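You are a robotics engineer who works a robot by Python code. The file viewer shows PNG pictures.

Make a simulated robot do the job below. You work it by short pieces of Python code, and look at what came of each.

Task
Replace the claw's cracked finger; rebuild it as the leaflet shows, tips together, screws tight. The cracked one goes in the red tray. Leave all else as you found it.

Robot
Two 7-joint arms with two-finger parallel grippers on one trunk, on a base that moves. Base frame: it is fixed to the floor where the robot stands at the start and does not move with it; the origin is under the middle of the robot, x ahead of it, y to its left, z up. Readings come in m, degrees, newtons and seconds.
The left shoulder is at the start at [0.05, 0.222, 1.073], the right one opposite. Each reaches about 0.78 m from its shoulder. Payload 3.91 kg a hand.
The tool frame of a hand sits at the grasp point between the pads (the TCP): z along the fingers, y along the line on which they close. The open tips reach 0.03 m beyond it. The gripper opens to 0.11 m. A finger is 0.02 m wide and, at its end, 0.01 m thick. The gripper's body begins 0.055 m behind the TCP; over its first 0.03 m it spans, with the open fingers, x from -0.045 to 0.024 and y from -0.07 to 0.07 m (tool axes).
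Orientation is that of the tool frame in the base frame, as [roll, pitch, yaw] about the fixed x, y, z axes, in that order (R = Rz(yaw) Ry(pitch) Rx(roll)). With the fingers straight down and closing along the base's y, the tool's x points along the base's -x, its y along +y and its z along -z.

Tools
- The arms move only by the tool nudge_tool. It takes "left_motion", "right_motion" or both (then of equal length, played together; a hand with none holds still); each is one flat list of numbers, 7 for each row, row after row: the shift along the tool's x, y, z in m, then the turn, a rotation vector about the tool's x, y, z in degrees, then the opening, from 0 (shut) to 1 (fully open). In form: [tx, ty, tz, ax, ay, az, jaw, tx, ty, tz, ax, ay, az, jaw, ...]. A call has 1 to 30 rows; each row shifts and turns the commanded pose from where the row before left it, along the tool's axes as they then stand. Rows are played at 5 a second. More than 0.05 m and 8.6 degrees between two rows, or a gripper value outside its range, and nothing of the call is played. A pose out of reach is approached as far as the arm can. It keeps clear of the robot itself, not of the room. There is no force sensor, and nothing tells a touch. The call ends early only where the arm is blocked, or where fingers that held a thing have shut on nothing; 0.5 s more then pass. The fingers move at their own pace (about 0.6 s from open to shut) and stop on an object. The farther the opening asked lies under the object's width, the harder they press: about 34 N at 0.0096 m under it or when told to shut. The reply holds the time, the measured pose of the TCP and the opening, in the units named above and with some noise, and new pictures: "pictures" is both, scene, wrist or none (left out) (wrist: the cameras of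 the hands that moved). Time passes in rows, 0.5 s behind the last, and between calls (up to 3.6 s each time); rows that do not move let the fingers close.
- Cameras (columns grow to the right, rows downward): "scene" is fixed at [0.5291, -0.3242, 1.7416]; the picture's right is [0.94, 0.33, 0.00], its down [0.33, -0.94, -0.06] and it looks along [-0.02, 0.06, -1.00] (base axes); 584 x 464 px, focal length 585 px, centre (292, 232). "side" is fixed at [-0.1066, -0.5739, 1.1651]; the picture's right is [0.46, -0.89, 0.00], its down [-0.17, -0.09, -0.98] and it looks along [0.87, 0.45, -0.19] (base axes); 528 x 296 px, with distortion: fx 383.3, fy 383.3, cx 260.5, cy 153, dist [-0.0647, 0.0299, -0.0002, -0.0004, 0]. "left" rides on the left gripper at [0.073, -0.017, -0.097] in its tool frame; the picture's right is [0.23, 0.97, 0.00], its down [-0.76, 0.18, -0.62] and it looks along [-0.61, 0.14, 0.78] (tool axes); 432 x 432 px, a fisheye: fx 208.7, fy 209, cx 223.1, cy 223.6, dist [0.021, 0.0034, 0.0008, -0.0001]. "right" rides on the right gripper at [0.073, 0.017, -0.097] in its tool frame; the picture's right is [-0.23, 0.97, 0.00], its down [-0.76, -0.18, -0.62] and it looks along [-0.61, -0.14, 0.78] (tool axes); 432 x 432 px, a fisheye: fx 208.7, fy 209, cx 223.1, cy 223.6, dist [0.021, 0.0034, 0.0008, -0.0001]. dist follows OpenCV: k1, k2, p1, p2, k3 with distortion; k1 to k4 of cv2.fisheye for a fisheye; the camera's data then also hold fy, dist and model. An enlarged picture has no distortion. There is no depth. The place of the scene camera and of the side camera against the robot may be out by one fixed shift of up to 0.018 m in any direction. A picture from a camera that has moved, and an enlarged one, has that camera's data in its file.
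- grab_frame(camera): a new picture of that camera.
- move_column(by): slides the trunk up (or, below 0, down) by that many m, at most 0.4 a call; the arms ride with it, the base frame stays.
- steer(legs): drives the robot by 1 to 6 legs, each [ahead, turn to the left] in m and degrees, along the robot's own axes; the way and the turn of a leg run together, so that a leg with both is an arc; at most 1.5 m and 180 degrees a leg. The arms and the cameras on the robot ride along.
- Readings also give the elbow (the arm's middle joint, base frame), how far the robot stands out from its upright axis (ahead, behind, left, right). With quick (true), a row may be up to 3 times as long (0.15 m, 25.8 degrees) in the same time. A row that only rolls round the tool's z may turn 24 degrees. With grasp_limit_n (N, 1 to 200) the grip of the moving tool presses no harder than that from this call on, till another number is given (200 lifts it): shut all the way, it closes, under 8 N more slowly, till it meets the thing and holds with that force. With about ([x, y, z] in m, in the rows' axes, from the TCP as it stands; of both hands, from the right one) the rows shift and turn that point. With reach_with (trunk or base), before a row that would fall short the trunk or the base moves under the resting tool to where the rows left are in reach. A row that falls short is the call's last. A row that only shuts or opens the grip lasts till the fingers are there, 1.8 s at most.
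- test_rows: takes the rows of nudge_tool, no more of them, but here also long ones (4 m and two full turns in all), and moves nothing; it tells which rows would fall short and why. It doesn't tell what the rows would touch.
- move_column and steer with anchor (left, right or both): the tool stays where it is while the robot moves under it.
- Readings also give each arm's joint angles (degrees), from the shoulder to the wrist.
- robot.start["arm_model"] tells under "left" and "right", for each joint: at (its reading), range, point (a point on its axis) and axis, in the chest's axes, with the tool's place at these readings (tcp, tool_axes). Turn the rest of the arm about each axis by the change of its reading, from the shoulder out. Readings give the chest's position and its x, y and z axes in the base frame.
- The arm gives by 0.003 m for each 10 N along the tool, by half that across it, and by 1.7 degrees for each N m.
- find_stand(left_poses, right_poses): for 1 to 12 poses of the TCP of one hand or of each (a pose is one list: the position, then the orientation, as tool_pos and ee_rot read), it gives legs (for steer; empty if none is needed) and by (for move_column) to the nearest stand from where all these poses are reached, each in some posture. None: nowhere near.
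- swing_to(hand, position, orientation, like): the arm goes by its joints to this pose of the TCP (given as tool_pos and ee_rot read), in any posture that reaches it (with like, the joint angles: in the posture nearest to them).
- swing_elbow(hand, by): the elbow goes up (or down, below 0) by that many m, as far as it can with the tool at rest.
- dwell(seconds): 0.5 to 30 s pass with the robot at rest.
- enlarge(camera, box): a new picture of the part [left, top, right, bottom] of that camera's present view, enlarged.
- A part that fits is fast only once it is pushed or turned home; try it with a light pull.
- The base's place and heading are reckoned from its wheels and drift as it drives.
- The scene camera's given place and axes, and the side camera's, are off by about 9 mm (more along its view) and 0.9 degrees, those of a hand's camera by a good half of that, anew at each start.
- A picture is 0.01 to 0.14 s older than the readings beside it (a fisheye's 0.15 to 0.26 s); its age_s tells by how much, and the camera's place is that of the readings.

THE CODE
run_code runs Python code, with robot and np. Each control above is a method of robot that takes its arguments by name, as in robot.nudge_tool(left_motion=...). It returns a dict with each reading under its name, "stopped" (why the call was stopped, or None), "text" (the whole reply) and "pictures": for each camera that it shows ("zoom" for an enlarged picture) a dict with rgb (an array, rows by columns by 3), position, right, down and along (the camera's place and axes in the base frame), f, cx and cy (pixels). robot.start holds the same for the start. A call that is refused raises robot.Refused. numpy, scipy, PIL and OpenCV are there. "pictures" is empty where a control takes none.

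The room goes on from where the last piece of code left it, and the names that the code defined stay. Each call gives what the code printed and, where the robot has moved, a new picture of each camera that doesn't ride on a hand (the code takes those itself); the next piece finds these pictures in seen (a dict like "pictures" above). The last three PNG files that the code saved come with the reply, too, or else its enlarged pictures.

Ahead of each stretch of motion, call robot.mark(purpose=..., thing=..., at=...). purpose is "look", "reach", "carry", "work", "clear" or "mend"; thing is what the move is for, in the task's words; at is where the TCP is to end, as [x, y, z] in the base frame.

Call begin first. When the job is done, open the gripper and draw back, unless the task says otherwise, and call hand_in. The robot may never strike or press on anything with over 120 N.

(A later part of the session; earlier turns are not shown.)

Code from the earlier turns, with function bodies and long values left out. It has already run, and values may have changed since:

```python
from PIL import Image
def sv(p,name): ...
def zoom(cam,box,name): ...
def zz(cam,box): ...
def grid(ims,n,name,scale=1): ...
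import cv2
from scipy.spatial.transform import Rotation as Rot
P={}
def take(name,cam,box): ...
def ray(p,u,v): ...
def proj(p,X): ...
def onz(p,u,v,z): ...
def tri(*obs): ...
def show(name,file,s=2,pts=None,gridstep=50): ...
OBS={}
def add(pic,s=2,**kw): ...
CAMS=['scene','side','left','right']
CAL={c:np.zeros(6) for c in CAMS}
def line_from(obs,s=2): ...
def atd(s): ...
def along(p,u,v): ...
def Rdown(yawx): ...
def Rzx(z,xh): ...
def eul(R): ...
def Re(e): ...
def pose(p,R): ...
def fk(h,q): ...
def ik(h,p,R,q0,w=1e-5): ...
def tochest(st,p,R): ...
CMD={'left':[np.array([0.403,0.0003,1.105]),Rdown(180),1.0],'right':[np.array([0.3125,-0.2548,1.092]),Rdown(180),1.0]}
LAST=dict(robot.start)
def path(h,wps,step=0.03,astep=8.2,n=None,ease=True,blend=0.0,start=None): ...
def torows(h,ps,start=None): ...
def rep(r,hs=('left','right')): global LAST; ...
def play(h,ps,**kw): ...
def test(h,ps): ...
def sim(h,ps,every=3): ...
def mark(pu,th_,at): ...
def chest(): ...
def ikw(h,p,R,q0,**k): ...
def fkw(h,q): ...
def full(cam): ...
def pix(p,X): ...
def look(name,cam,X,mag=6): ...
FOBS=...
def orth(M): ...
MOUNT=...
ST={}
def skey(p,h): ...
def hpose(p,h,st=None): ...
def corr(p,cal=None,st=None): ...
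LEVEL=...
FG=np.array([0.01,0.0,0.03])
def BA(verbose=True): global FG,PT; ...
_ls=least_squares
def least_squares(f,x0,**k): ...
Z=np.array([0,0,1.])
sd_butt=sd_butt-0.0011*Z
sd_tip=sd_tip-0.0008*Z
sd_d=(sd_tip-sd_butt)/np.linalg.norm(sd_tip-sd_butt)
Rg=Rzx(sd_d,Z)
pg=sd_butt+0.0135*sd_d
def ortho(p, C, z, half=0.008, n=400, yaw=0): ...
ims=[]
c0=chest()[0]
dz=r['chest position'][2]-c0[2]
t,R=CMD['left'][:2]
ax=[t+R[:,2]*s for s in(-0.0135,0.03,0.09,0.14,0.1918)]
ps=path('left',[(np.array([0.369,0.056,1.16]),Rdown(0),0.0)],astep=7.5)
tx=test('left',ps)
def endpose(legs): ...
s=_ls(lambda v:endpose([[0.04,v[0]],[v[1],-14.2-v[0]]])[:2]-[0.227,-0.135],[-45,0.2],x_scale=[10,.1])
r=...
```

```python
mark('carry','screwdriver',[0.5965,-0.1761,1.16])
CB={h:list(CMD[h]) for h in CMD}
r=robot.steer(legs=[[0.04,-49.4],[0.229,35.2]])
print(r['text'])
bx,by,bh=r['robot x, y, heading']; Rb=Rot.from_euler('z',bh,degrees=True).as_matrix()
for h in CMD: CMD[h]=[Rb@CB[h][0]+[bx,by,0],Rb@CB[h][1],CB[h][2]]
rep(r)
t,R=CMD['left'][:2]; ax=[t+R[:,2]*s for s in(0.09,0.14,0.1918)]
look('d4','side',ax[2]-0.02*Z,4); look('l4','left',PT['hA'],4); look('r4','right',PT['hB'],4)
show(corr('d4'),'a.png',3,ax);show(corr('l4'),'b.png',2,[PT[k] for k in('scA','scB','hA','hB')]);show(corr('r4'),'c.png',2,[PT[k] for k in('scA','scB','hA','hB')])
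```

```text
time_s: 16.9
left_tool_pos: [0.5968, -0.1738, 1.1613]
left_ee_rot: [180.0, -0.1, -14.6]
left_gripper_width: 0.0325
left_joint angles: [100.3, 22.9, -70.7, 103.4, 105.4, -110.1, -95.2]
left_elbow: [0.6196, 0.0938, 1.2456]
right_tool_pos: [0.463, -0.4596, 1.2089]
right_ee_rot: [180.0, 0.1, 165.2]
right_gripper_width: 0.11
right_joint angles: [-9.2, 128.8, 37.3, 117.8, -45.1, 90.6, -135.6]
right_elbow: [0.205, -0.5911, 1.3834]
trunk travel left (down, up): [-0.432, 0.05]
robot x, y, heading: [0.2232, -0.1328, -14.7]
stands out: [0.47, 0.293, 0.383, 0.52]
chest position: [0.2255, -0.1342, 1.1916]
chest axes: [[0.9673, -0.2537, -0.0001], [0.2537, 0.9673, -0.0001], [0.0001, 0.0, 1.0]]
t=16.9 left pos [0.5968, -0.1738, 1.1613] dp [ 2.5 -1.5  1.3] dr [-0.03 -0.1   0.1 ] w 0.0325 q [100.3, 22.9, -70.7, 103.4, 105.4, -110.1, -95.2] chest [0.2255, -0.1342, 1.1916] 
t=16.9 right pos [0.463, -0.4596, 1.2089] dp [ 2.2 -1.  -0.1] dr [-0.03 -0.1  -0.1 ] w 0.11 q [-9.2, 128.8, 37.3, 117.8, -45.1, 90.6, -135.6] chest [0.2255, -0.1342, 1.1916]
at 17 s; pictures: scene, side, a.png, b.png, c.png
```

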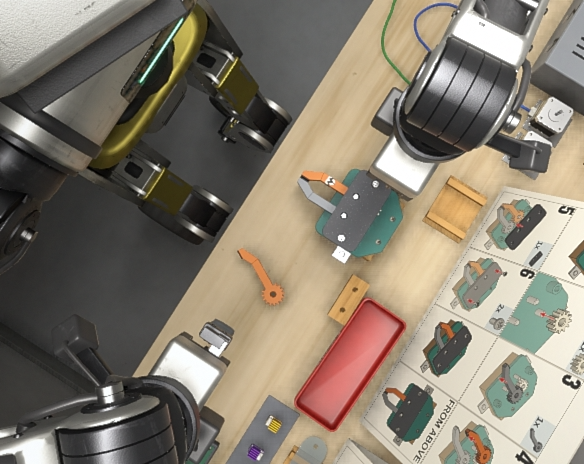

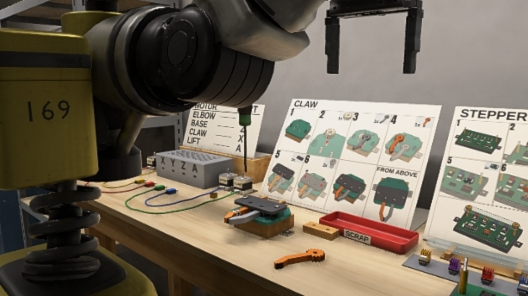

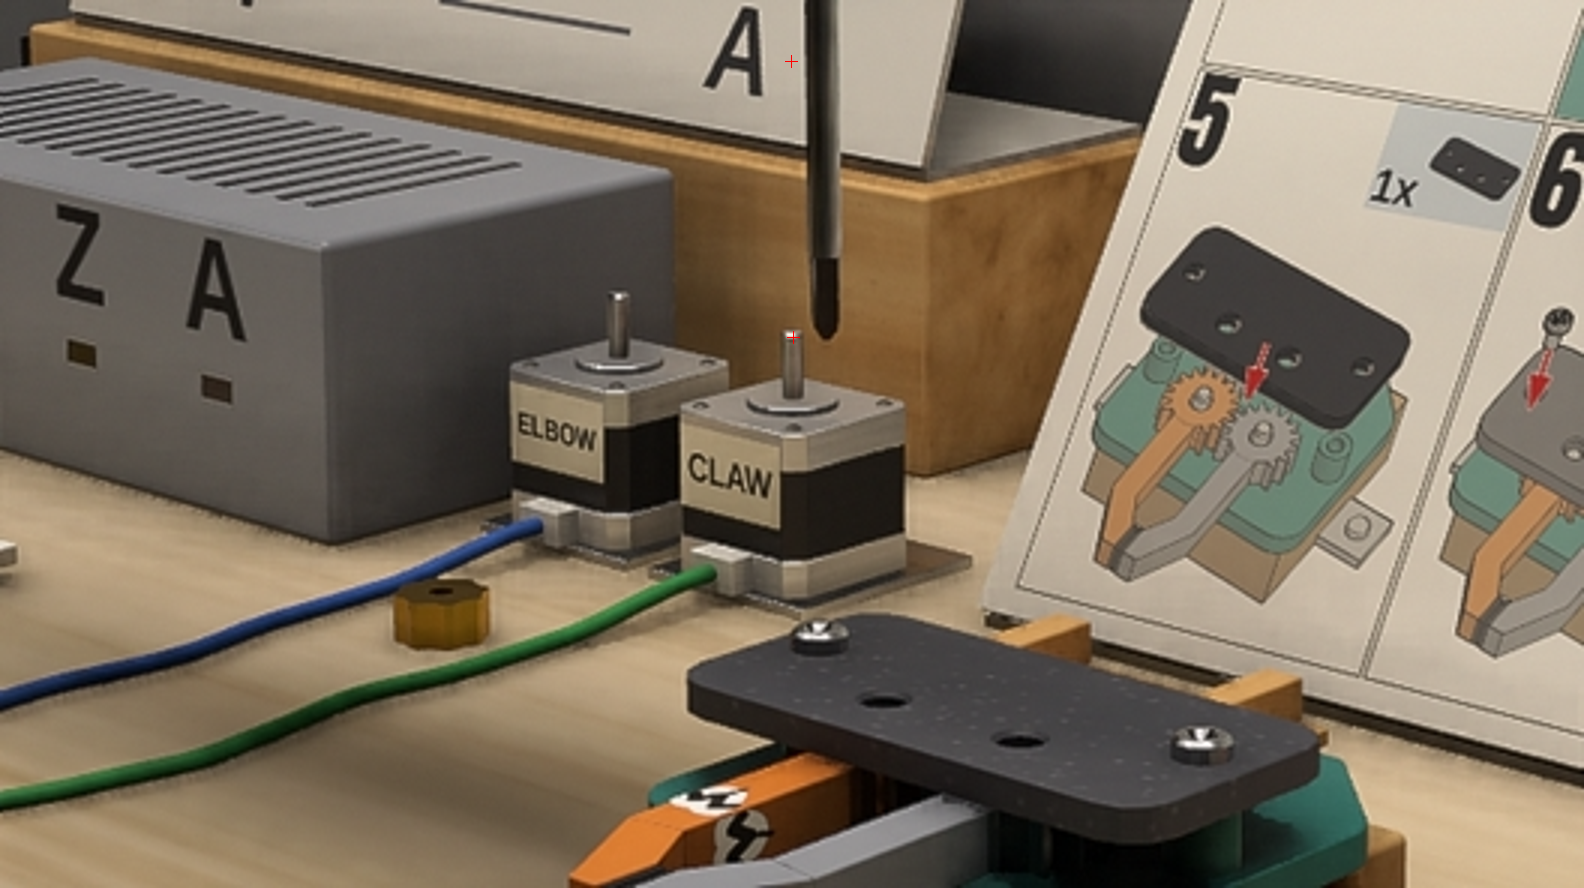

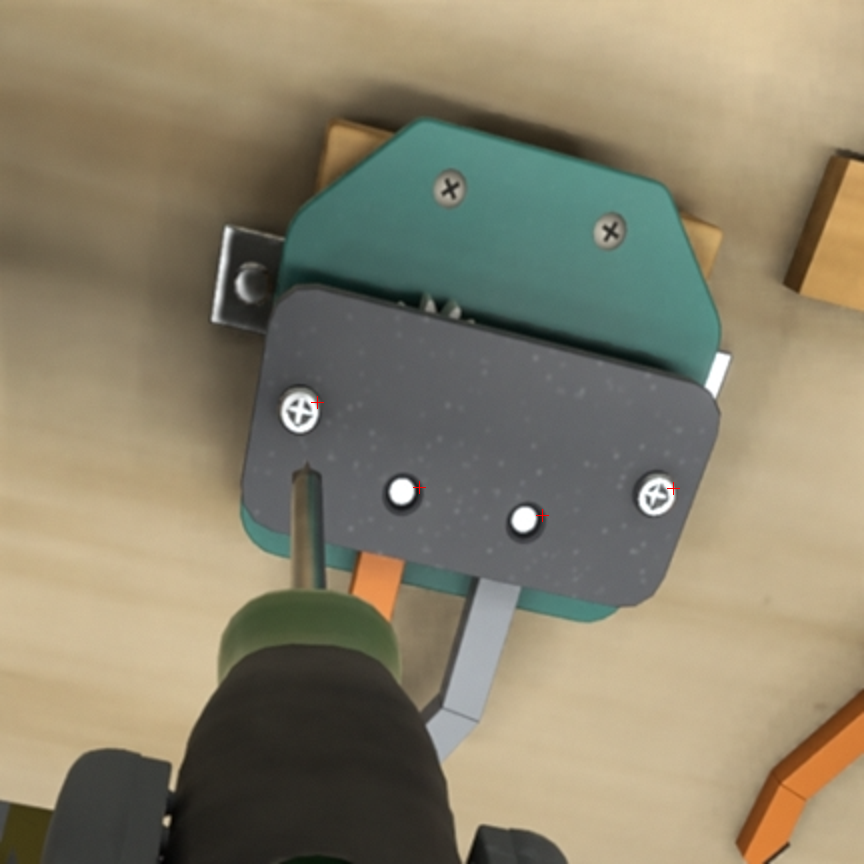

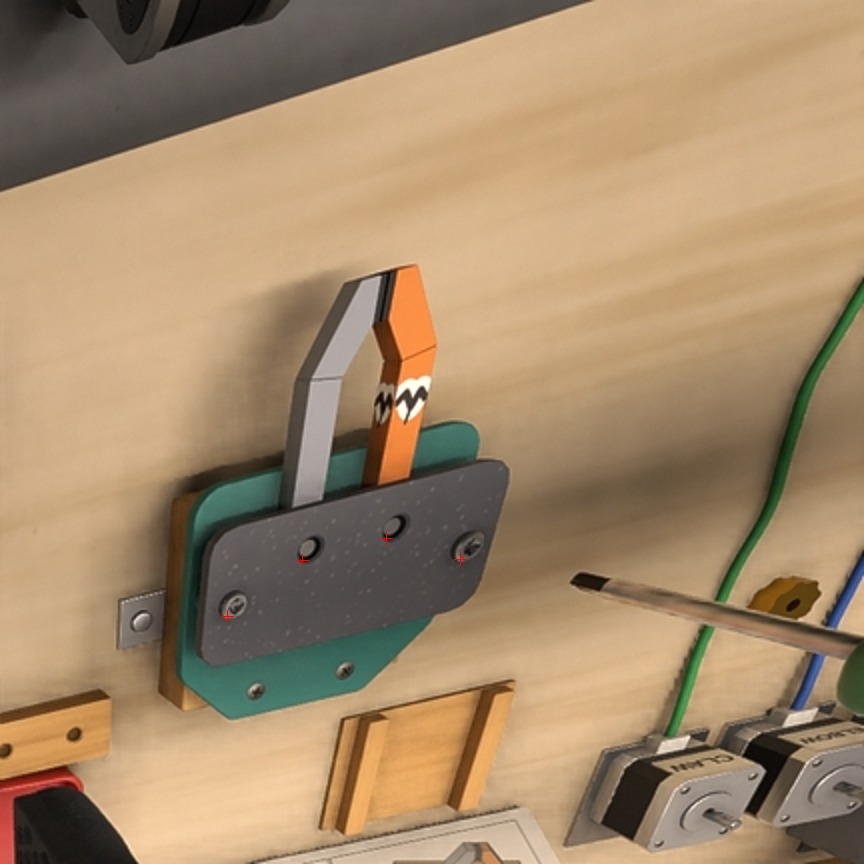

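```python
add('l4',scA=(299,411),scB=(656,495),hA=(403,494),hB=(526,523),geo=(479,720),gei=(443,706),wA=(450,188),wB=(610,231),speck=(767,600))
add('r4',scA=(472,546),scB=(235,605),hA=(396,526),hB=(311,548),oto=(416,264),oeo=(437,346),oei=(400,362),gei=(343,377),geo=(310,379),tabf=(120,598),tabb=(118,649),bA=(74,734),wA=(345,671),wB=(256,691),rBfp=(389,712),rAfp=(514,683),rBbm=(343,835),rAbm=(458,813))
add('s_claw',wA=(959,502),wB=(825,715))
least_squares=_ls
TG=15.0   # pictures after this time share one base offset
def gapply(g,p,R):
    Rz=Rot.from_euler('z',g[3]).as_matrix(); c=np.array([0.58,-0.22,0]); return Rz@(p-c)+c+g[:3],Rz@R
def BA(verbose=False):
    global PT,FG
    names=sorted({k for _,k in OBS}); names=[n for n in names if len({tuple(np.round(P[p]['position'],2)) for p,k in OBS if k==n})>1]
    X0=[PT[n] if n in PT else tri(*[(corr(p),*uv) for (p,k),uv in OBS.items() if k==n])[0] for n in names]
    pics={p for p,_ in OBS}|{o[0] for o in FOBS}
    sd={skey(P[p],P[p]['cam']):(p,P[p]['cam']) for p in pics if P[p]['cam'] in MOUNT}; sd.update({skey(P[o[0]],o[1]):(o[0],o[1]) for o in FOBS})
    sk=sorted(sd); n0=31+6*len(sk); lab=[]
    by={p:[(k,uv) for (pp,k),uv in OBS.items() if pp==p and k in names] for p in pics}
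    def f(x):
        cal={c:x[6*i:6*i+6] for i,c in enumerate(CAMS)}; fg=x[24:27]; g=x[27:31]; st0=dict(zip(sk,x[31:n0].reshape(-1,6))); X=dict(zip(names,x[n0:].reshape(-1,3))); r=[]; lab.clear()
        st={}
        for k,v in st0.items():
            p,h=sd[k]; st[k]=v.copy()
            if P[p].get('t',0)>TG: c=P[p]['cmd'][h]; st[k][:3]+=gapply(g,c[0],c[1])[0]-c[0]; st[k][5]+=g[3]
        cp={p:corr(p,cal[P[p]['cam']],st) for p in pics}
        for p,l in by.items():
            if l:
                r+=list(((proj(cp[p],np.array([X[k] for k,_ in l]))-np.array([uv for _,uv in l]))/0.7).ravel())
                for k,_ in l: lab.extend([(p,k)]*2)
        for p,h,sx,sy,w,u,v in FOBS:
            t,R=hpose(P[p],h,st); r+=list((proj(cp[p],t+R@np.array([sx*fg[0],sy*(w/2+fg[1]),fg[2]]))-(u,v))/1.2); lab.extend([(p,sx,sy)]*2)
        for gl in LEVEL:
            z=np.array([X[k][2] for k in gl if k in X]); r+=list((z-z.mean())/0.0002)
        for c in CAMS:
            s=(0.011,np.radians(0.8)) if c in('scene','side') else (0.005,np.radians(0.5))
            r+=list(cal[c][:3]/s[0])+list(cal[c][3:]/s[1])
        for v in st0.values(): r+=list(v[:3]/0.0006)+list(v[3:]/np.radians(0.15))
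        r+=list((fg-[0.01,0,0.03])/[0.001,0.0005,0.002])+list(g/[0.02,0.02,0.001,0.03])
        return np.array(r)
    s=_ls(f,np.r_[np.concatenate([CAL[c] for c in CAMS]),FG,np.zeros(4+6*len(sk)),np.ravel(X0)],method='lm',max_nfev=3000)
    for i,c in enumerate(CAMS): CAL[c]=s.x[6*i:6*i+6]; print(c,CAL[c][:3]*1000,np.degrees(CAL[c][3:]))
    FG=s.x[24:27]; g=s.x[27:31]; print('FG',FG,'g',g[:3]*1000,np.degrees(g[3]))
    for p in P.values():
        if p.get('t',0)>TG: p['cmd']={h:[*gapply(g,c[0],c[1]),c[2]] for h,c in p['cmd'].items()}
    for h in CMD: CMD[h]=[*gapply(g,*CMD[h][:2]),CMD[h][2]]
    for k,v in zip(sk,s.x[31:n0].reshape(-1,6)): ST[skey(P[sd[k][0]],sd[k][1])]=v; print(k[0],np.array(k[1:4]),np.round(v[:3]*1000,2),np.round(np.degrees(v[3:]),2))
    PT=dict(zip(names,s.x[n0:].reshape(-1,3))); print('rms',np.sqrt(np.mean(s.fun**2)),[(lab[i],round(float(s.fun[i]),1)) for i in np.argsort(-abs(s.fun[:len(lab)]))[:6]])
    for n in (names if verbose else ['scA','scB','hA','hB','bA','bB','sh','oeo','speck','rAfp']): print(n,PT[n])
    return g
g=BA()
ODO=[np.zeros(3),np.eye(3)]
def setodo():
    dyaw=np.mean([Rot.from_matrix(CMD[h][1]@Re(LAST[h+'_ee_rot']).T).as_rotvec()[2] for h in CMD]); ODO[1]=Rot.from_euler('z',dyaw).as_matrix()
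    ODO[0]=np.mean([CMD[h][0]-ODO[1]@np.array(LAST[h+'_tool_pos']) for h in CMD],0); ODO[0][2]=0
setodo()
LOG=[]
def rep(r,hs=('left','right')):
    global LAST; LAST=r
    for h in hs:
        dp=(ODO[1]@np.array(r[h+'_tool_pos'])+ODO[0]-CMD[h][0])*1000; dr=np.degrees(Rot.from_matrix(ODO[1]@Re(r[h+'_ee_rot'])@CMD[h][1].T).as_rotvec())
        p,R,_=fk(h,r[h+'_joint angles']); fp=(CH[0]+CH[1]@p-CMD[h][0])*1000
        LOG.append((r['time_s'],h,dp,dr,fp))
        print(f"t={r['time_s']} {h} cmd {CMD[h][0]} dp {np.round(dp,1)} fk {np.round(fp,1)} dr {np.round(dr,2)} w {r[h+'_gripper_width']} q {r[h+'_joint angles']} trunk {r['trunk travel left (down, up)'][1]}", 'STOP '+str(r['stopped']) if r['stopped'] else '')
CH=[ODO[1]@np.array(LAST['chest position'])+ODO[0],ODO[1]@orth(np.array(LAST['chest axes']).T)]
def chest(): return CH
def sim(h,ps,every=3):
    q=np.array(LAST[h+'_joint angles'])
    for i,(p,R,_) in enumerate(ps):
        q,e=ikw(h,p,R,q)
        if i%every==0 or i==len(ps)-1: print(i,np.round(q),round(e,4),'tip',p+R[:,2]*.03,'elbow',fkw(h,q)[2][3])
def mark(pu,th_,at): robot.mark(purpose=pu,thing=th_,at=[round(float(a),4) for a in ODO[1].T@(np.array(at)-ODO[0])])
rep(LAST)
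t,R=CMD['left'][:2]; tip=t+R[:,2]*0.1918
look('d4t','side',tip,10);look('r4t','right',tip,10);look('l4t','left',tip,10)
show(corr('d4t'),'a.png',2,[tip,tip+.012*Z]);show(corr('r4t'),'b.png',2,[tip,tip+.012*Z]);show(corr('l4t'),'c.png',2,[tip,tip+.012*Z])
```

```text
scene [ 2.0774 -3.9565 -8.8413] [-0.2214 -0.7419  1.0049]
side [  5.7886  -2.2506 -13.7906] [ 0.1532  0.0349 -0.0039]
left [-0.7722  1.8571 -2.3803] [0.0586 1.0051 0.8514]
right [ 7.984  -2.2671  3.5963] [-0.2448  0.8386  0.4986]
FG [0.0098 0.0008 0.0293] g [ 1.6154 -3.8973 -0.332 ] -0.1483392864106305
left [0.403  0.0003 1.105 ] [-0.01  0.18  0.16] [-0.06  0.13  0.06]
left [0.448 0.005 0.902] [-0.43 -0.03  0.3 ] [ 0.07  0.04 -0.25]
left [ 0.5943 -0.1723  1.16  ] [ 0.03 -0.07 -0.  ] [ 0.01 -0.01  0.04]
right [ 0.3125 -0.2548  1.092 ] [ 0.46 -0.13 -0.38] [0.07 0.01 0.08]
right [ 0.4608 -0.4586  1.209 ] [-0.03  0.06 -0.12] [-0.01 -0.09 -0.02]
rms 0.7042285851445395 [(('r4', 'rAfp'), 3.3), (('r4', 'rBfp'), 3.3), (('l1_claw', 'oto'), 3.2), (('r4', 'rAbm'), -2.5), (('s_claw', 'oto'), 2.4), (('l_fin', 'sei'), -2.0)]
scA [ 0.5966 -0.1761  0.9119]
scB [ 0.574  -0.2654  0.9119]
hA [ 0.5755 -0.2014  0.9083]
hB [ 0.5675 -0.2332  0.9083]
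bA [ 0.6204 -0.3299  0.8642]
bB [ 0.6116 -0.3648  0.8642]
sh [ 0.5048 -0.3751  0.8604]
oeo [ 0.5209 -0.1818  0.8999]
speck [ 0.5237 -0.3201  0.8487]
rAfp [ 0.7055 -0.123   0.8617]
t=16.9 left cmd [ 0.5961 -0.1762  1.1597] dp [ 0.1 -0.2  1.6] fk [-0.  -1.   2.3] dr [-0.03 -0.1   0.1 ] w 0.0325 q [100.3, 22.9, -70.7, 103.4, 105.4, -110.1, -95.2] trunk 0.05 
t=16.9 right cmd [ 0.4618 -0.4621  1.2087] dp [-0.1  0.2  0.2] fk [ 0.1 -0.5  1.2] dr [-0.03 -0.1  -0.1 ] w 0.11 q [-9.2, 128.8, 37.3, 117.8, -45.1, 90.6, -135.6] trunk 0.05
at 17 s; pictures: a.png, b.png, c.png
```

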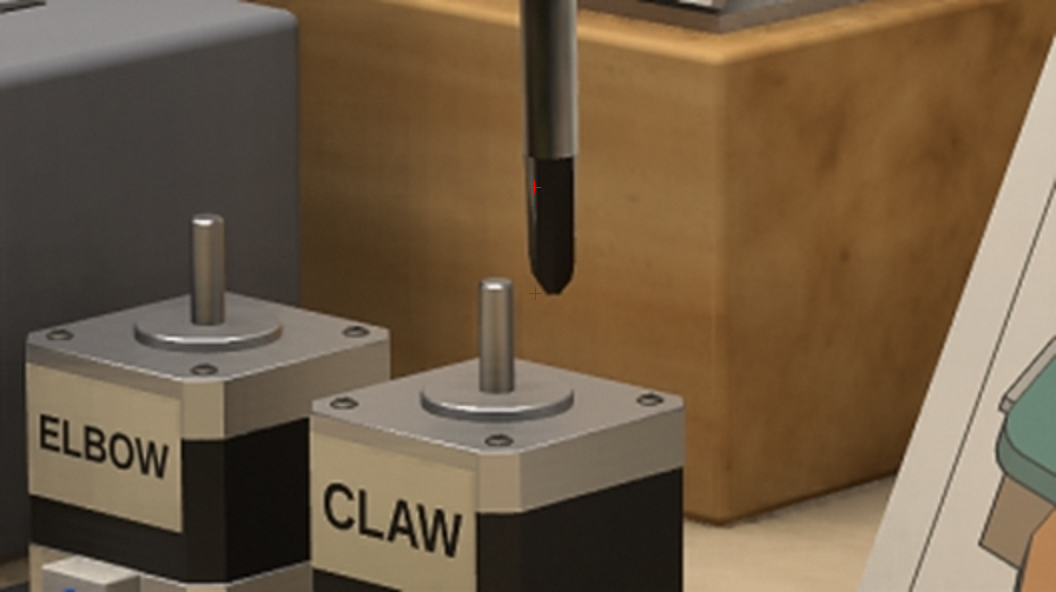

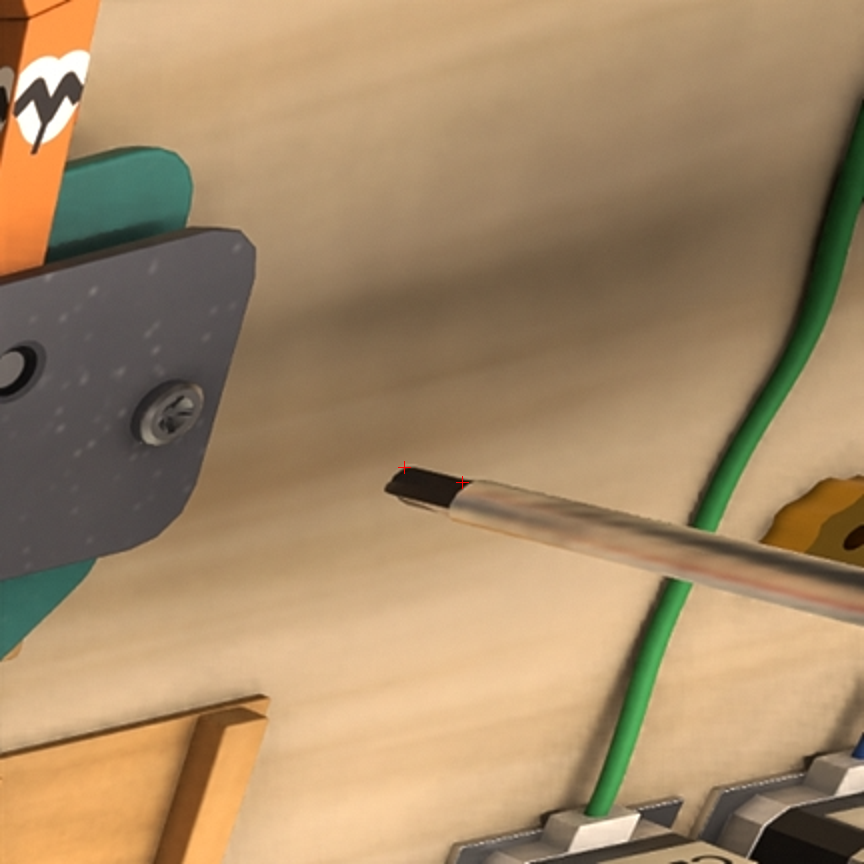

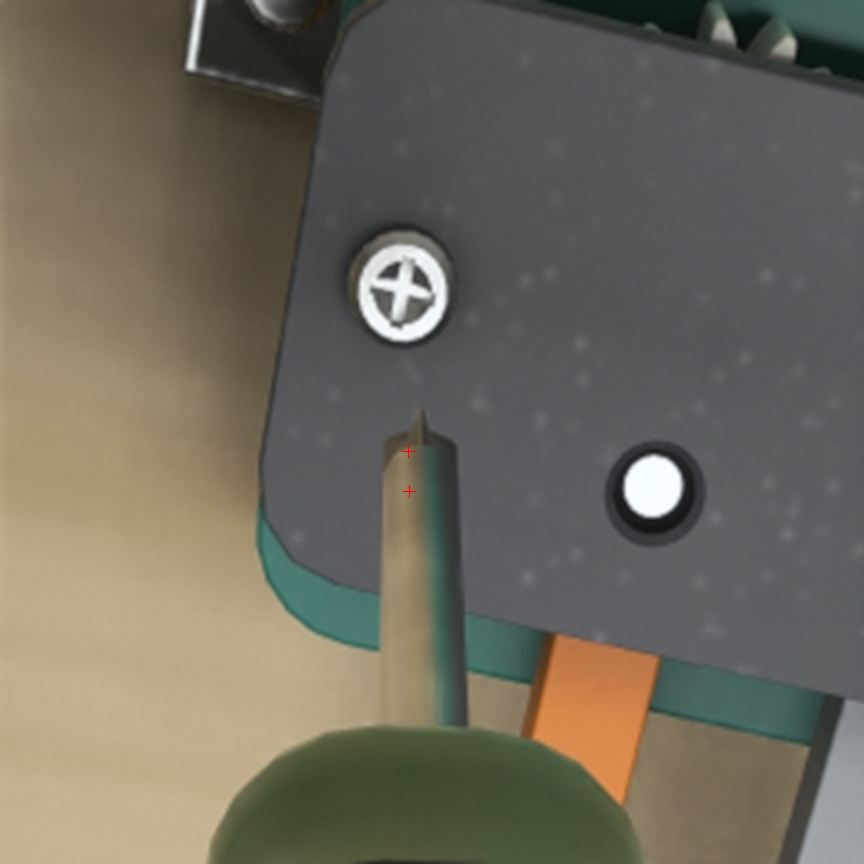

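```python
def T(*o,s=2): return tri(*[(corr(p),u/s,v/s) for p,u,v in o])
X,e=T(('d4t',553,294),('r4t',388,482)); print(X,e); t,R=CMD['left'][:2]; print(R.T@(X-t))
X,e=T(('d4t',553,294),('r4t',388,482),('l4t',419,437)); print(X,e); TIP=R.T@(X-t); print(TIP)
YC=-14.2
def tp(X,yaw): R=Rdown(yaw); return (np.array(X)-R@TIP,R,0.0)
def views(X,tag,mag=12,pts=None,cams=('side','right','left'),file='a.png',S=520,half=0.016):
    ims=[]
    for c in cams:
        p=look(tag+c[0:2],c,X,mag); q=corr(p); uv=proj(q,X); rad=half*q['f']/((X-q['position'])@q['along']); k=S/(2*rad)
        M=np.array([[k,0,S/2-k*uv[0]+0.5*k-0.5],[0,k,S/2-k*uv[1]+0.5*k-0.5]]); im=cv2.warpAffine(p['rgb'],M,(S,S),flags=cv2.INTER_CUBIC)
        p2=dict(p); p2.update(rgb=im.copy(),f=p['f']*k,cx=(p['cx']-uv[0])*k+S/2+len(ims)*S,cy=(p['cy']-uv[1])*k+S/2); P[tag+'_'+c]=p2
        for Y in (pts if pts is not None else [X]):
            u,v=(proj(q,Y)-uv)*k+S/2; cv2.drawMarker(im,(int(u),int(v)),(255,0,0),cv2.MARKER_CROSS,9,1)
        ims.append(im)
    im=np.hstack(ims)
    if file: Image.fromarray(im).save(file)
    return im
A=PT['scA'].copy(); B=PT['scB'].copy()
w=tp(A+0.003*Z,YC); mark('reach','first screw',tp(A-0.003*Z,YC)[0])
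r=play('left',path('left',[w],step=0.02))
_=views(A,'v5',pts=[A,A+0.003*Z])
```

```text
[ 0.5979 -0.1777  0.9674] [0.2, 0.2]
[0.0021 0.001  0.1923]
[ 0.5975 -0.1777  0.9676] [0.07, 0.52, 0.59]
[0.0017 0.001  0.1921]
t=18.1 left cmd [ 0.5952 -0.1746  1.107 ] dp [-0.  -2.8  1.5] fk [ 0.  -1.7  1.9] dr [-0.1   0.02 -0.15] w 0.0325 q [100.8, 26.1, -81.2, 108.5, 103.6, -99.6, -95.2] trunk 0.05
at 18 s; pictures: scene, side, a.png
```

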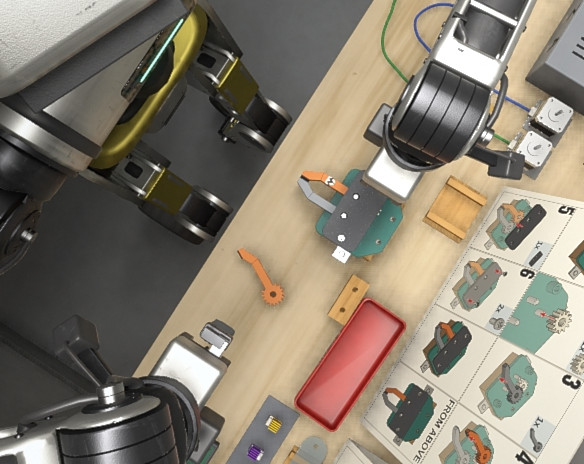

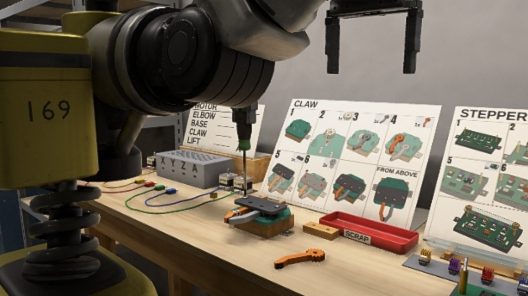

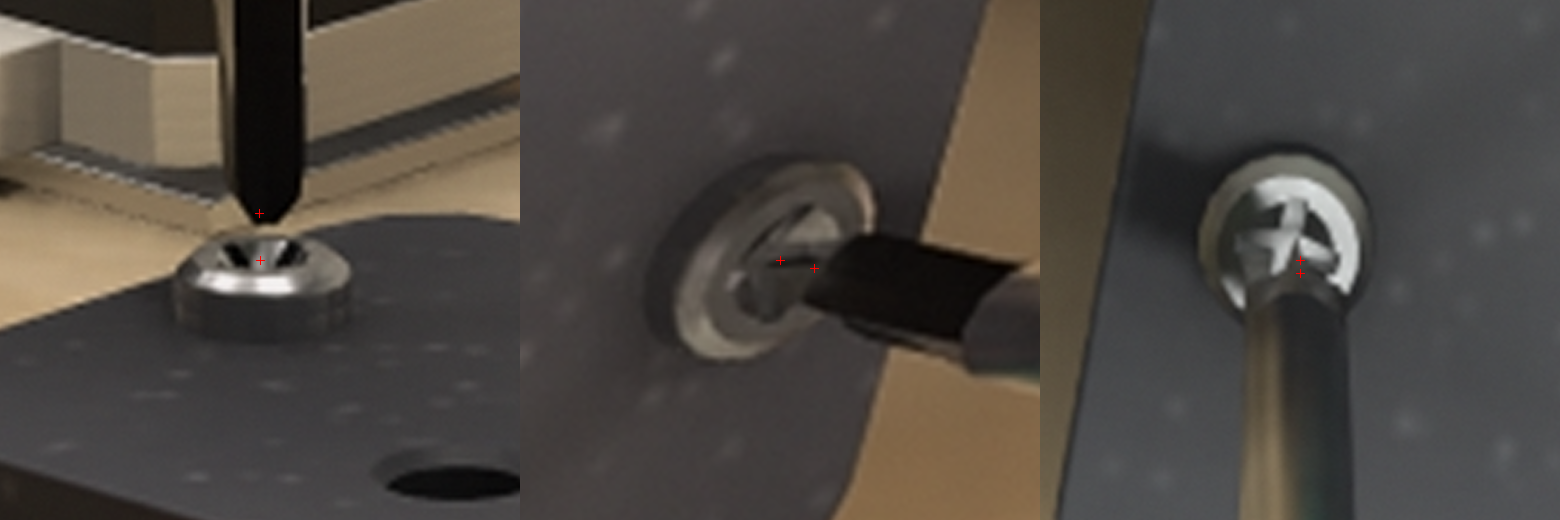

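```python
def toolcam(p):
    p=dict(P[p]); p['cmd']={p['cam']:[np.zeros(3),np.eye(3),0]}; return corr(p,st={})
def crop(name,c,rad,S=600,gamma=1.0,s=2):
    p=P[name]; k=S/(2*rad/s); M=np.array([[k,0,S/2-k*c[0]/s+.5*k-.5],[0,k,S/2-k*c[1]/s+.5*k-.5]]); im=cv2.warpAffine(p['rgb'],M,(S,S),flags=cv2.INTER_CUBIC)
    return (255*(im/255.)**gamma).astype(np.uint8)
grid([crop('l4t',(420,440),60,gamma=.7),crop('r4t',(430,490),60,gamma=.7),crop('d4t',(550,230),100,gamma=.7)],3,'a.png',0.85)
q=toolcam('l4t'); print(onz(q,421/2,445/2,0.1766),onz(q,420/2,431/2,0.1921),onz(q,421/2,408/2,0.1885),onz(q,385/2,470/2,0.1766),onz(q,458/2,470/2,0.1766))
print(onz(q,426/2,726/2,0.083), [onz(q,u/2,720/2,0.115) for u in (380,468)])
```

```text
[0.0044 0.     0.1766] [0.0016 0.0007 0.1921] [0.0043 0.0002 0.1885] [ 0.0019 -0.0024  0.1766] [0.0032 0.0034 0.1766]
[ 0.0131 -0.0025  0.083 ] [array([ 0.0023, -0.0029,  0.115 ]), array([0.0036, 0.0028, 0.115 ])]
at 18 s; pictures: a.png
```

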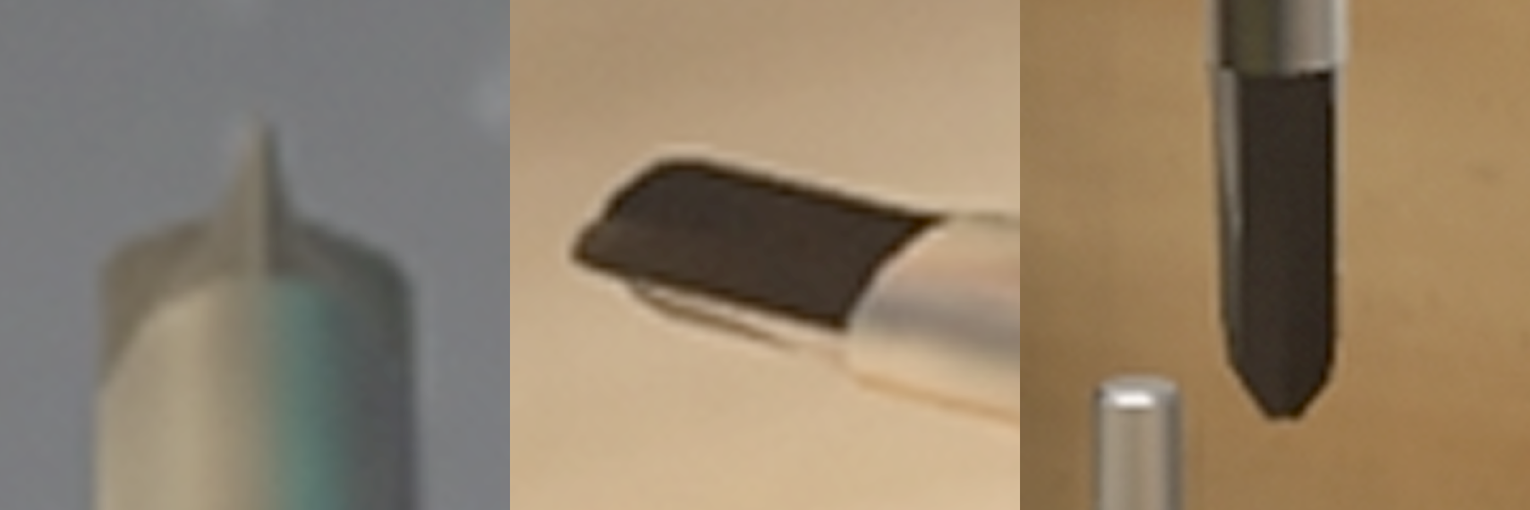

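```python
TIP=np.array([0.0017,0.0008,0.1926])
OFF=np.array([-0.0005,0.0001,0])
mark('work','first screw',tp(A-0.005*Z,YC)[0])
r=play('left',path('left',[tp(A+OFF-0.0052*Z,YC)],n=3))
_=views(A,'v6',pts=[A,A+0.0155*Z-0.003*Z])
```

```text
t=18.9 left cmd [ 0.5947 -0.1748  1.0993] dp [0.3 0.  4.9] fk [ 0.9 -1.3  5. ] dr [ 0.05 -0.22 -0.25] w 0.0325 q [100.3, 26.2, -81.5, 108.8, 103.0, -99.3, -95.1] trunk 0.05
at 19 s; pictures: scene, side, a.png
```

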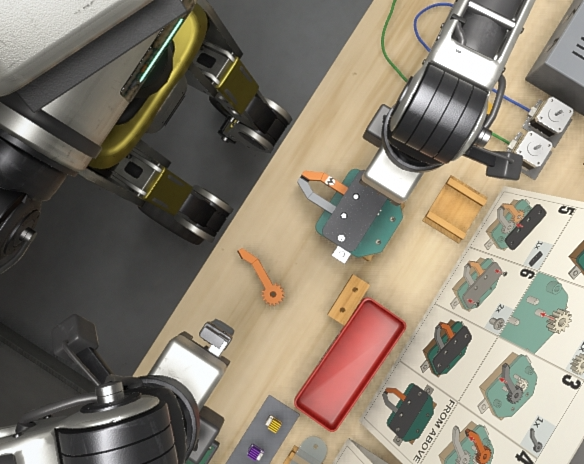

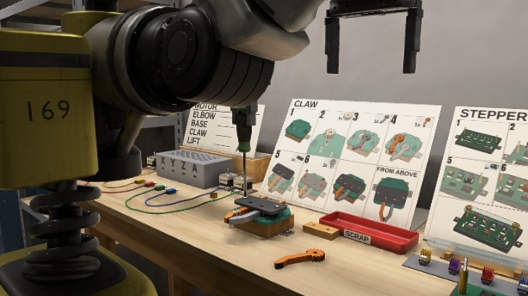

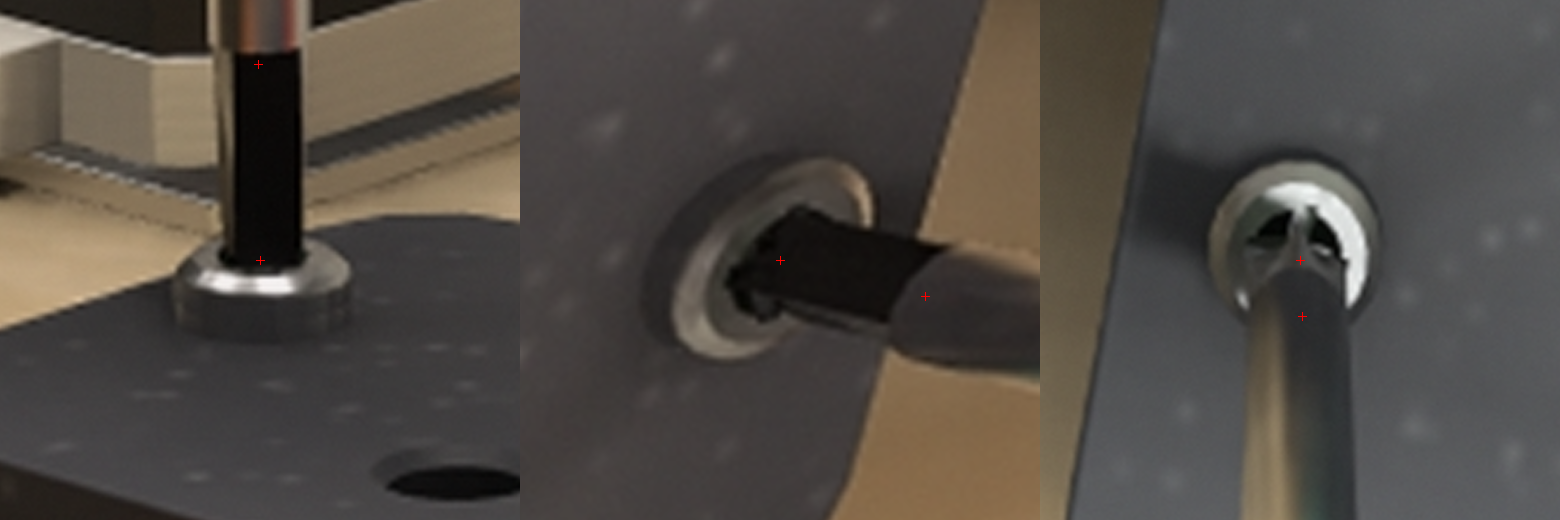

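```python
YAW=[YC]
def spin(X0,X1,y0,y1,rate=22,ease=True):
    n=int(np.ceil(abs(y1-y0)/rate+(1 if ease else 0))); w=np.ones(n)
    if ease and n>2: w[0]=.55;w[-1]=.45
    return [tp(np.array(X0)+(np.array(X1)-X0)*s,y0+(y1-y0)*s) for s in np.cumsum(w)/w.sum()]
Xs=A+OFF-0.0052*Z
r=play('left',spin(Xs,Xs,YC,YC+90,rate=15))
_=views(A,'v7',pts=[A,A+0.0125*Z])
```

```text
t=20.8 left cmd [ 0.5949 -0.1774  1.0993] dp [ 0.5 -1.7  3.5] fk [ 0.5 -1.8  4.8] dr [-0.02 -0.1  -0.15] w 0.0325 q [105.6, 26.1, -87.5, 108.4, 106.1, -94.4, -6.3] trunk 0.05
at 21 s; pictures: scene, side, a.png
```

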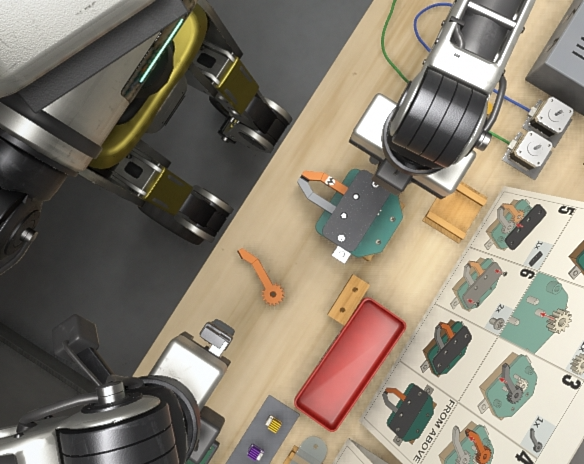

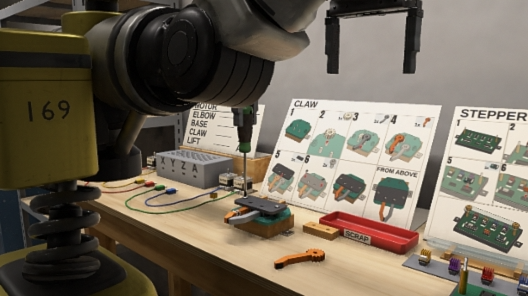

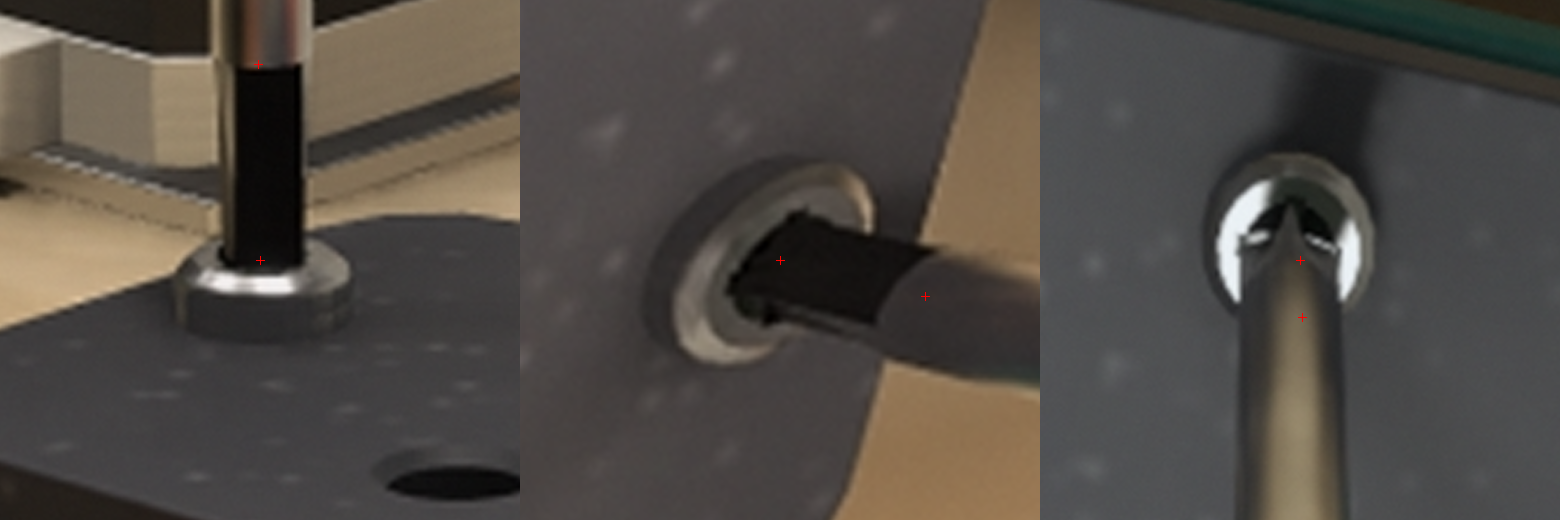

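```python
r=play('left',spin(Xs,Xs+0.0003*Z,YC+90,YC+260,rate=20))
im=views(A,'v8',pts=[A,A+0.0125*Z])
grid([P[n]['rgb'][180:400,130:390] for n in('v6_side','v7_side','v8_side')],3,'b.png',2)
```

```text
t=23.2 left cmd [ 0.5976 -0.1747  1.0996] dp [ 1.3 -0.8  3.9] fk [ 1.4 -1.2  5.7] dr [ 0.09 -0.04  0.05] w 0.0325 q [121.5, 25.1, -105.4, 108.1, 116.8, -80.9, 157.7] trunk 0.05
at 23 s; pictures: scene, side, a.png, b.png
```

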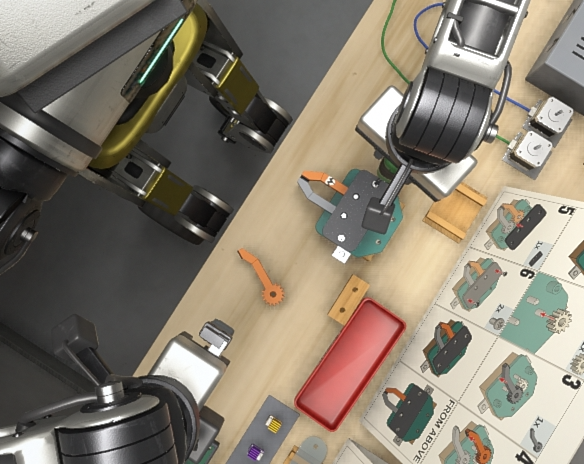

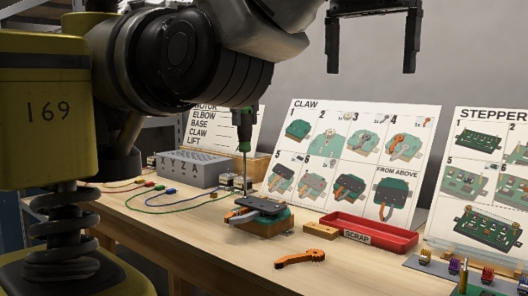

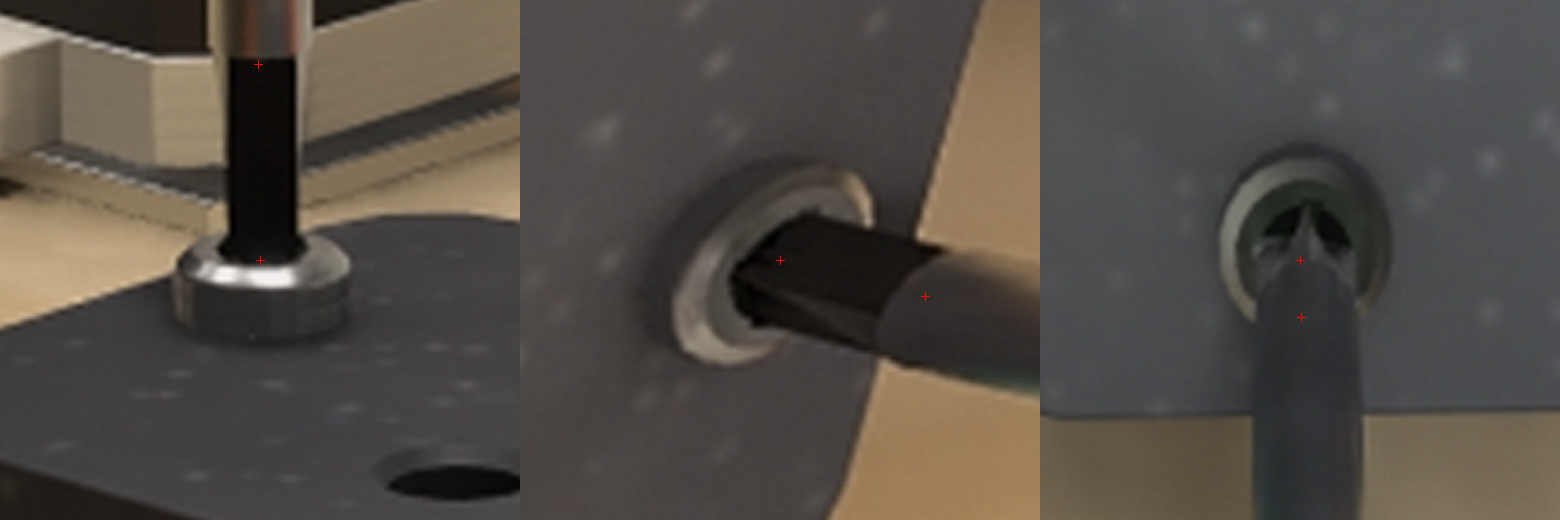

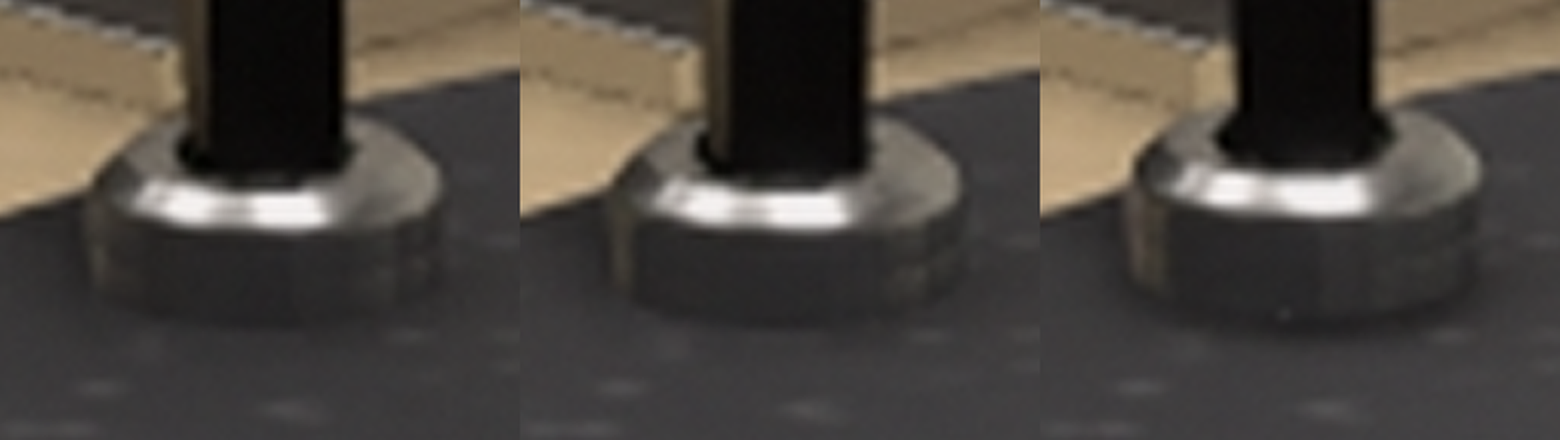

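```python
def headh(name):
    im=P[name]['rgb'].astype(float); g=im.min(2)[:,222:290].mean(1); y=np.arange(len(g)); m=(g>0.85*g[60:].max())&(y>60); y0=np.argmax(np.where(y>60,g,0)); m&=abs(y-y0)<15
    blk=im.max(2)[:,255:275].mean(1)<28; run=np.convolve(blk,np.ones(25),'valid')==25
    return round((284.5-(y[m]*g[m]).sum()/g[m].sum())/15.7,2), round((67.5-np.argmax(run))/15.7,2)
print([headh(n) for n in('v6_side','v7_side','v8_side')])
Y1=YC+260
def unstroke(X,h,press=0.0045,y1=None,back=279,rise=0.00075):
    y1=Y1 if y1 is None else y1
    lo=X+(h-press)*Z; hi=X+(h+0.003)*Z
    ps=[tp(hi,y1-2)]+spin(hi,hi,y1-2,y1-back,rate=23.5,ease=False)+[tp(X+(h-0.001)*Z,y1-back),tp(lo,y1-back+4)]+spin(lo,lo+rise*Z,y1-back+4,y1,rate=23)
    return play('left',ps)
r=unstroke(A+OFF,0.00045)
im=views(A,'v9',pts=[A,A+0.0125*Z]); print(headh('v9_side'))
```

```text
[(np.float64(0.04), np.float64(0.8)), (np.float64(0.04), np.float64(-0.16)), (np.float64(0.54), np.float64(0.41))]
t=29.3 left cmd [ 0.5976 -0.1747  1.1012] dp [ 0.3 -1.   3.2] fk [ 0.7 -1.5  4.1] dr [ 0.23 -0.21  0.75] w 0.0325 q [120.4, 25.2, -104.1, 108.1, 116.0, -82.0, 159.0] trunk 0.05 
(np.float64(1.31), np.float64(1.18))
at 29 s; pictures: scene, side, a.png
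```

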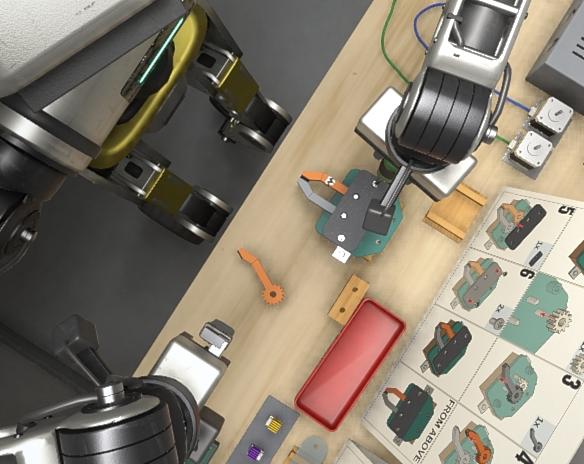

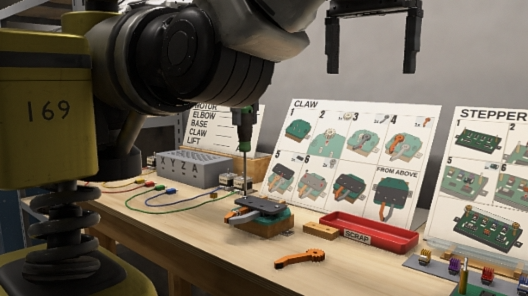

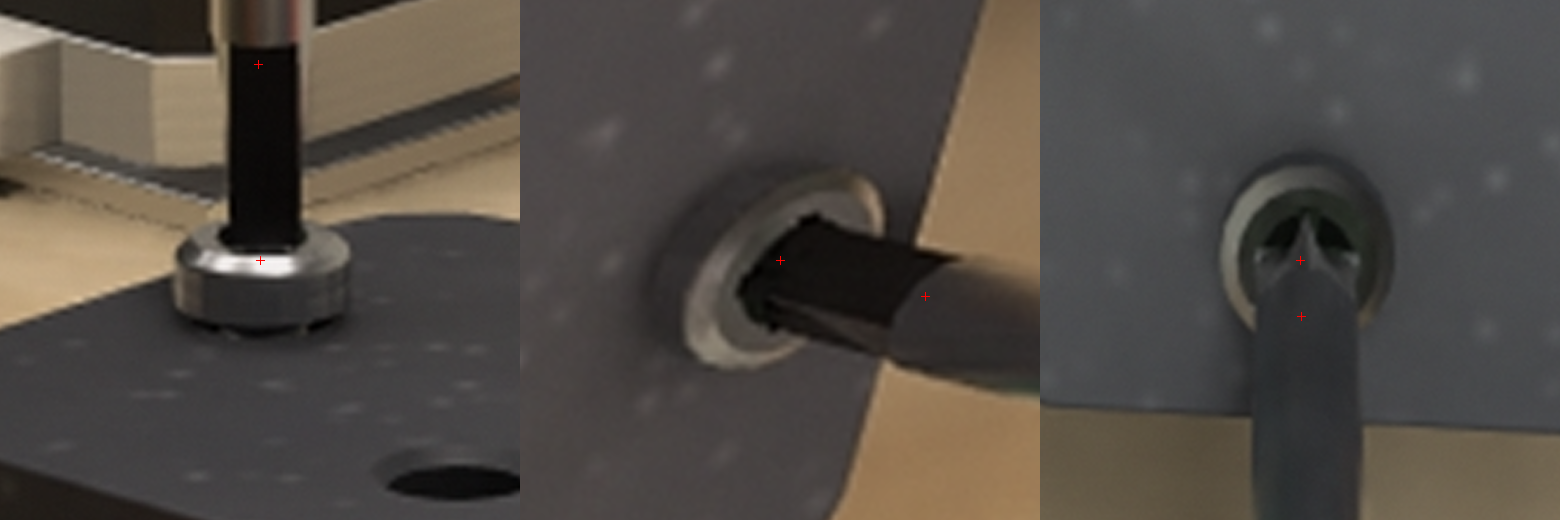

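```python
h=1.3; ims=[]
for i in range(4):
    r=unstroke(A+OFF,h/1000,press=0.004)
    im=views(A,'w',pts=[A],file=None); h2,ht=headh('w_side'); print(i,h2,ht); ims.append(im)
    ok=h2-h>0.62 and abs(ht-h2)<0.5 and not r['stopped']; h=h2
    if not ok: break
grid(ims[-2:],1,'a.png')
```

```text
t=35.2 left cmd [ 0.5976 -0.1747  1.1026] dp [ 0.5 -0.5  2.7] fk [ 1.1 -1.5  4. ] dr [0.13 0.05 0.25] w 0.0325 q [123.8, 24.5, -107.8, 108.0, 118.7, -79.1, 156.8] trunk 0.05 
0 2.01 1.88
t=41.2 left cmd [ 0.5976 -0.1747  1.1033] dp [ 0.2 -2.4  2.7] fk [ 0.4 -2.8  3.2] dr [ 0.5  -0.11  0.25] w 0.0325 q [122.1, 24.4, -105.8, 107.8, 117.3, -80.9, 157.8] trunk 0.05 
1 2.74 2.58
t=47.3 left cmd [ 0.5976 -0.1747  1.104 ] dp [-0.1 -1.2  2.9] fk [ 0.  -1.5  2.6] dr [ 0.05 -0.13  0.35] w 0.0325 q [126.2, 23.7, -110.4, 108.2, 120.5, -77.1, 156.0] trunk 0.05 
2 3.53 3.34
t=53.2 left cmd [ 0.5976 -0.1747  1.1048] dp [ 0.9 -1.7  2.4] fk [ 0.9 -2.2  4.3] dr [0.17 0.14 0.35] w 0.0325 q [124.7, 24.0, -108.4, 107.6, 119.6, -79.0, 156.4] trunk 0.05 
3 4.02 4.3
at 53 s; pictures: scene, side, a.png
```

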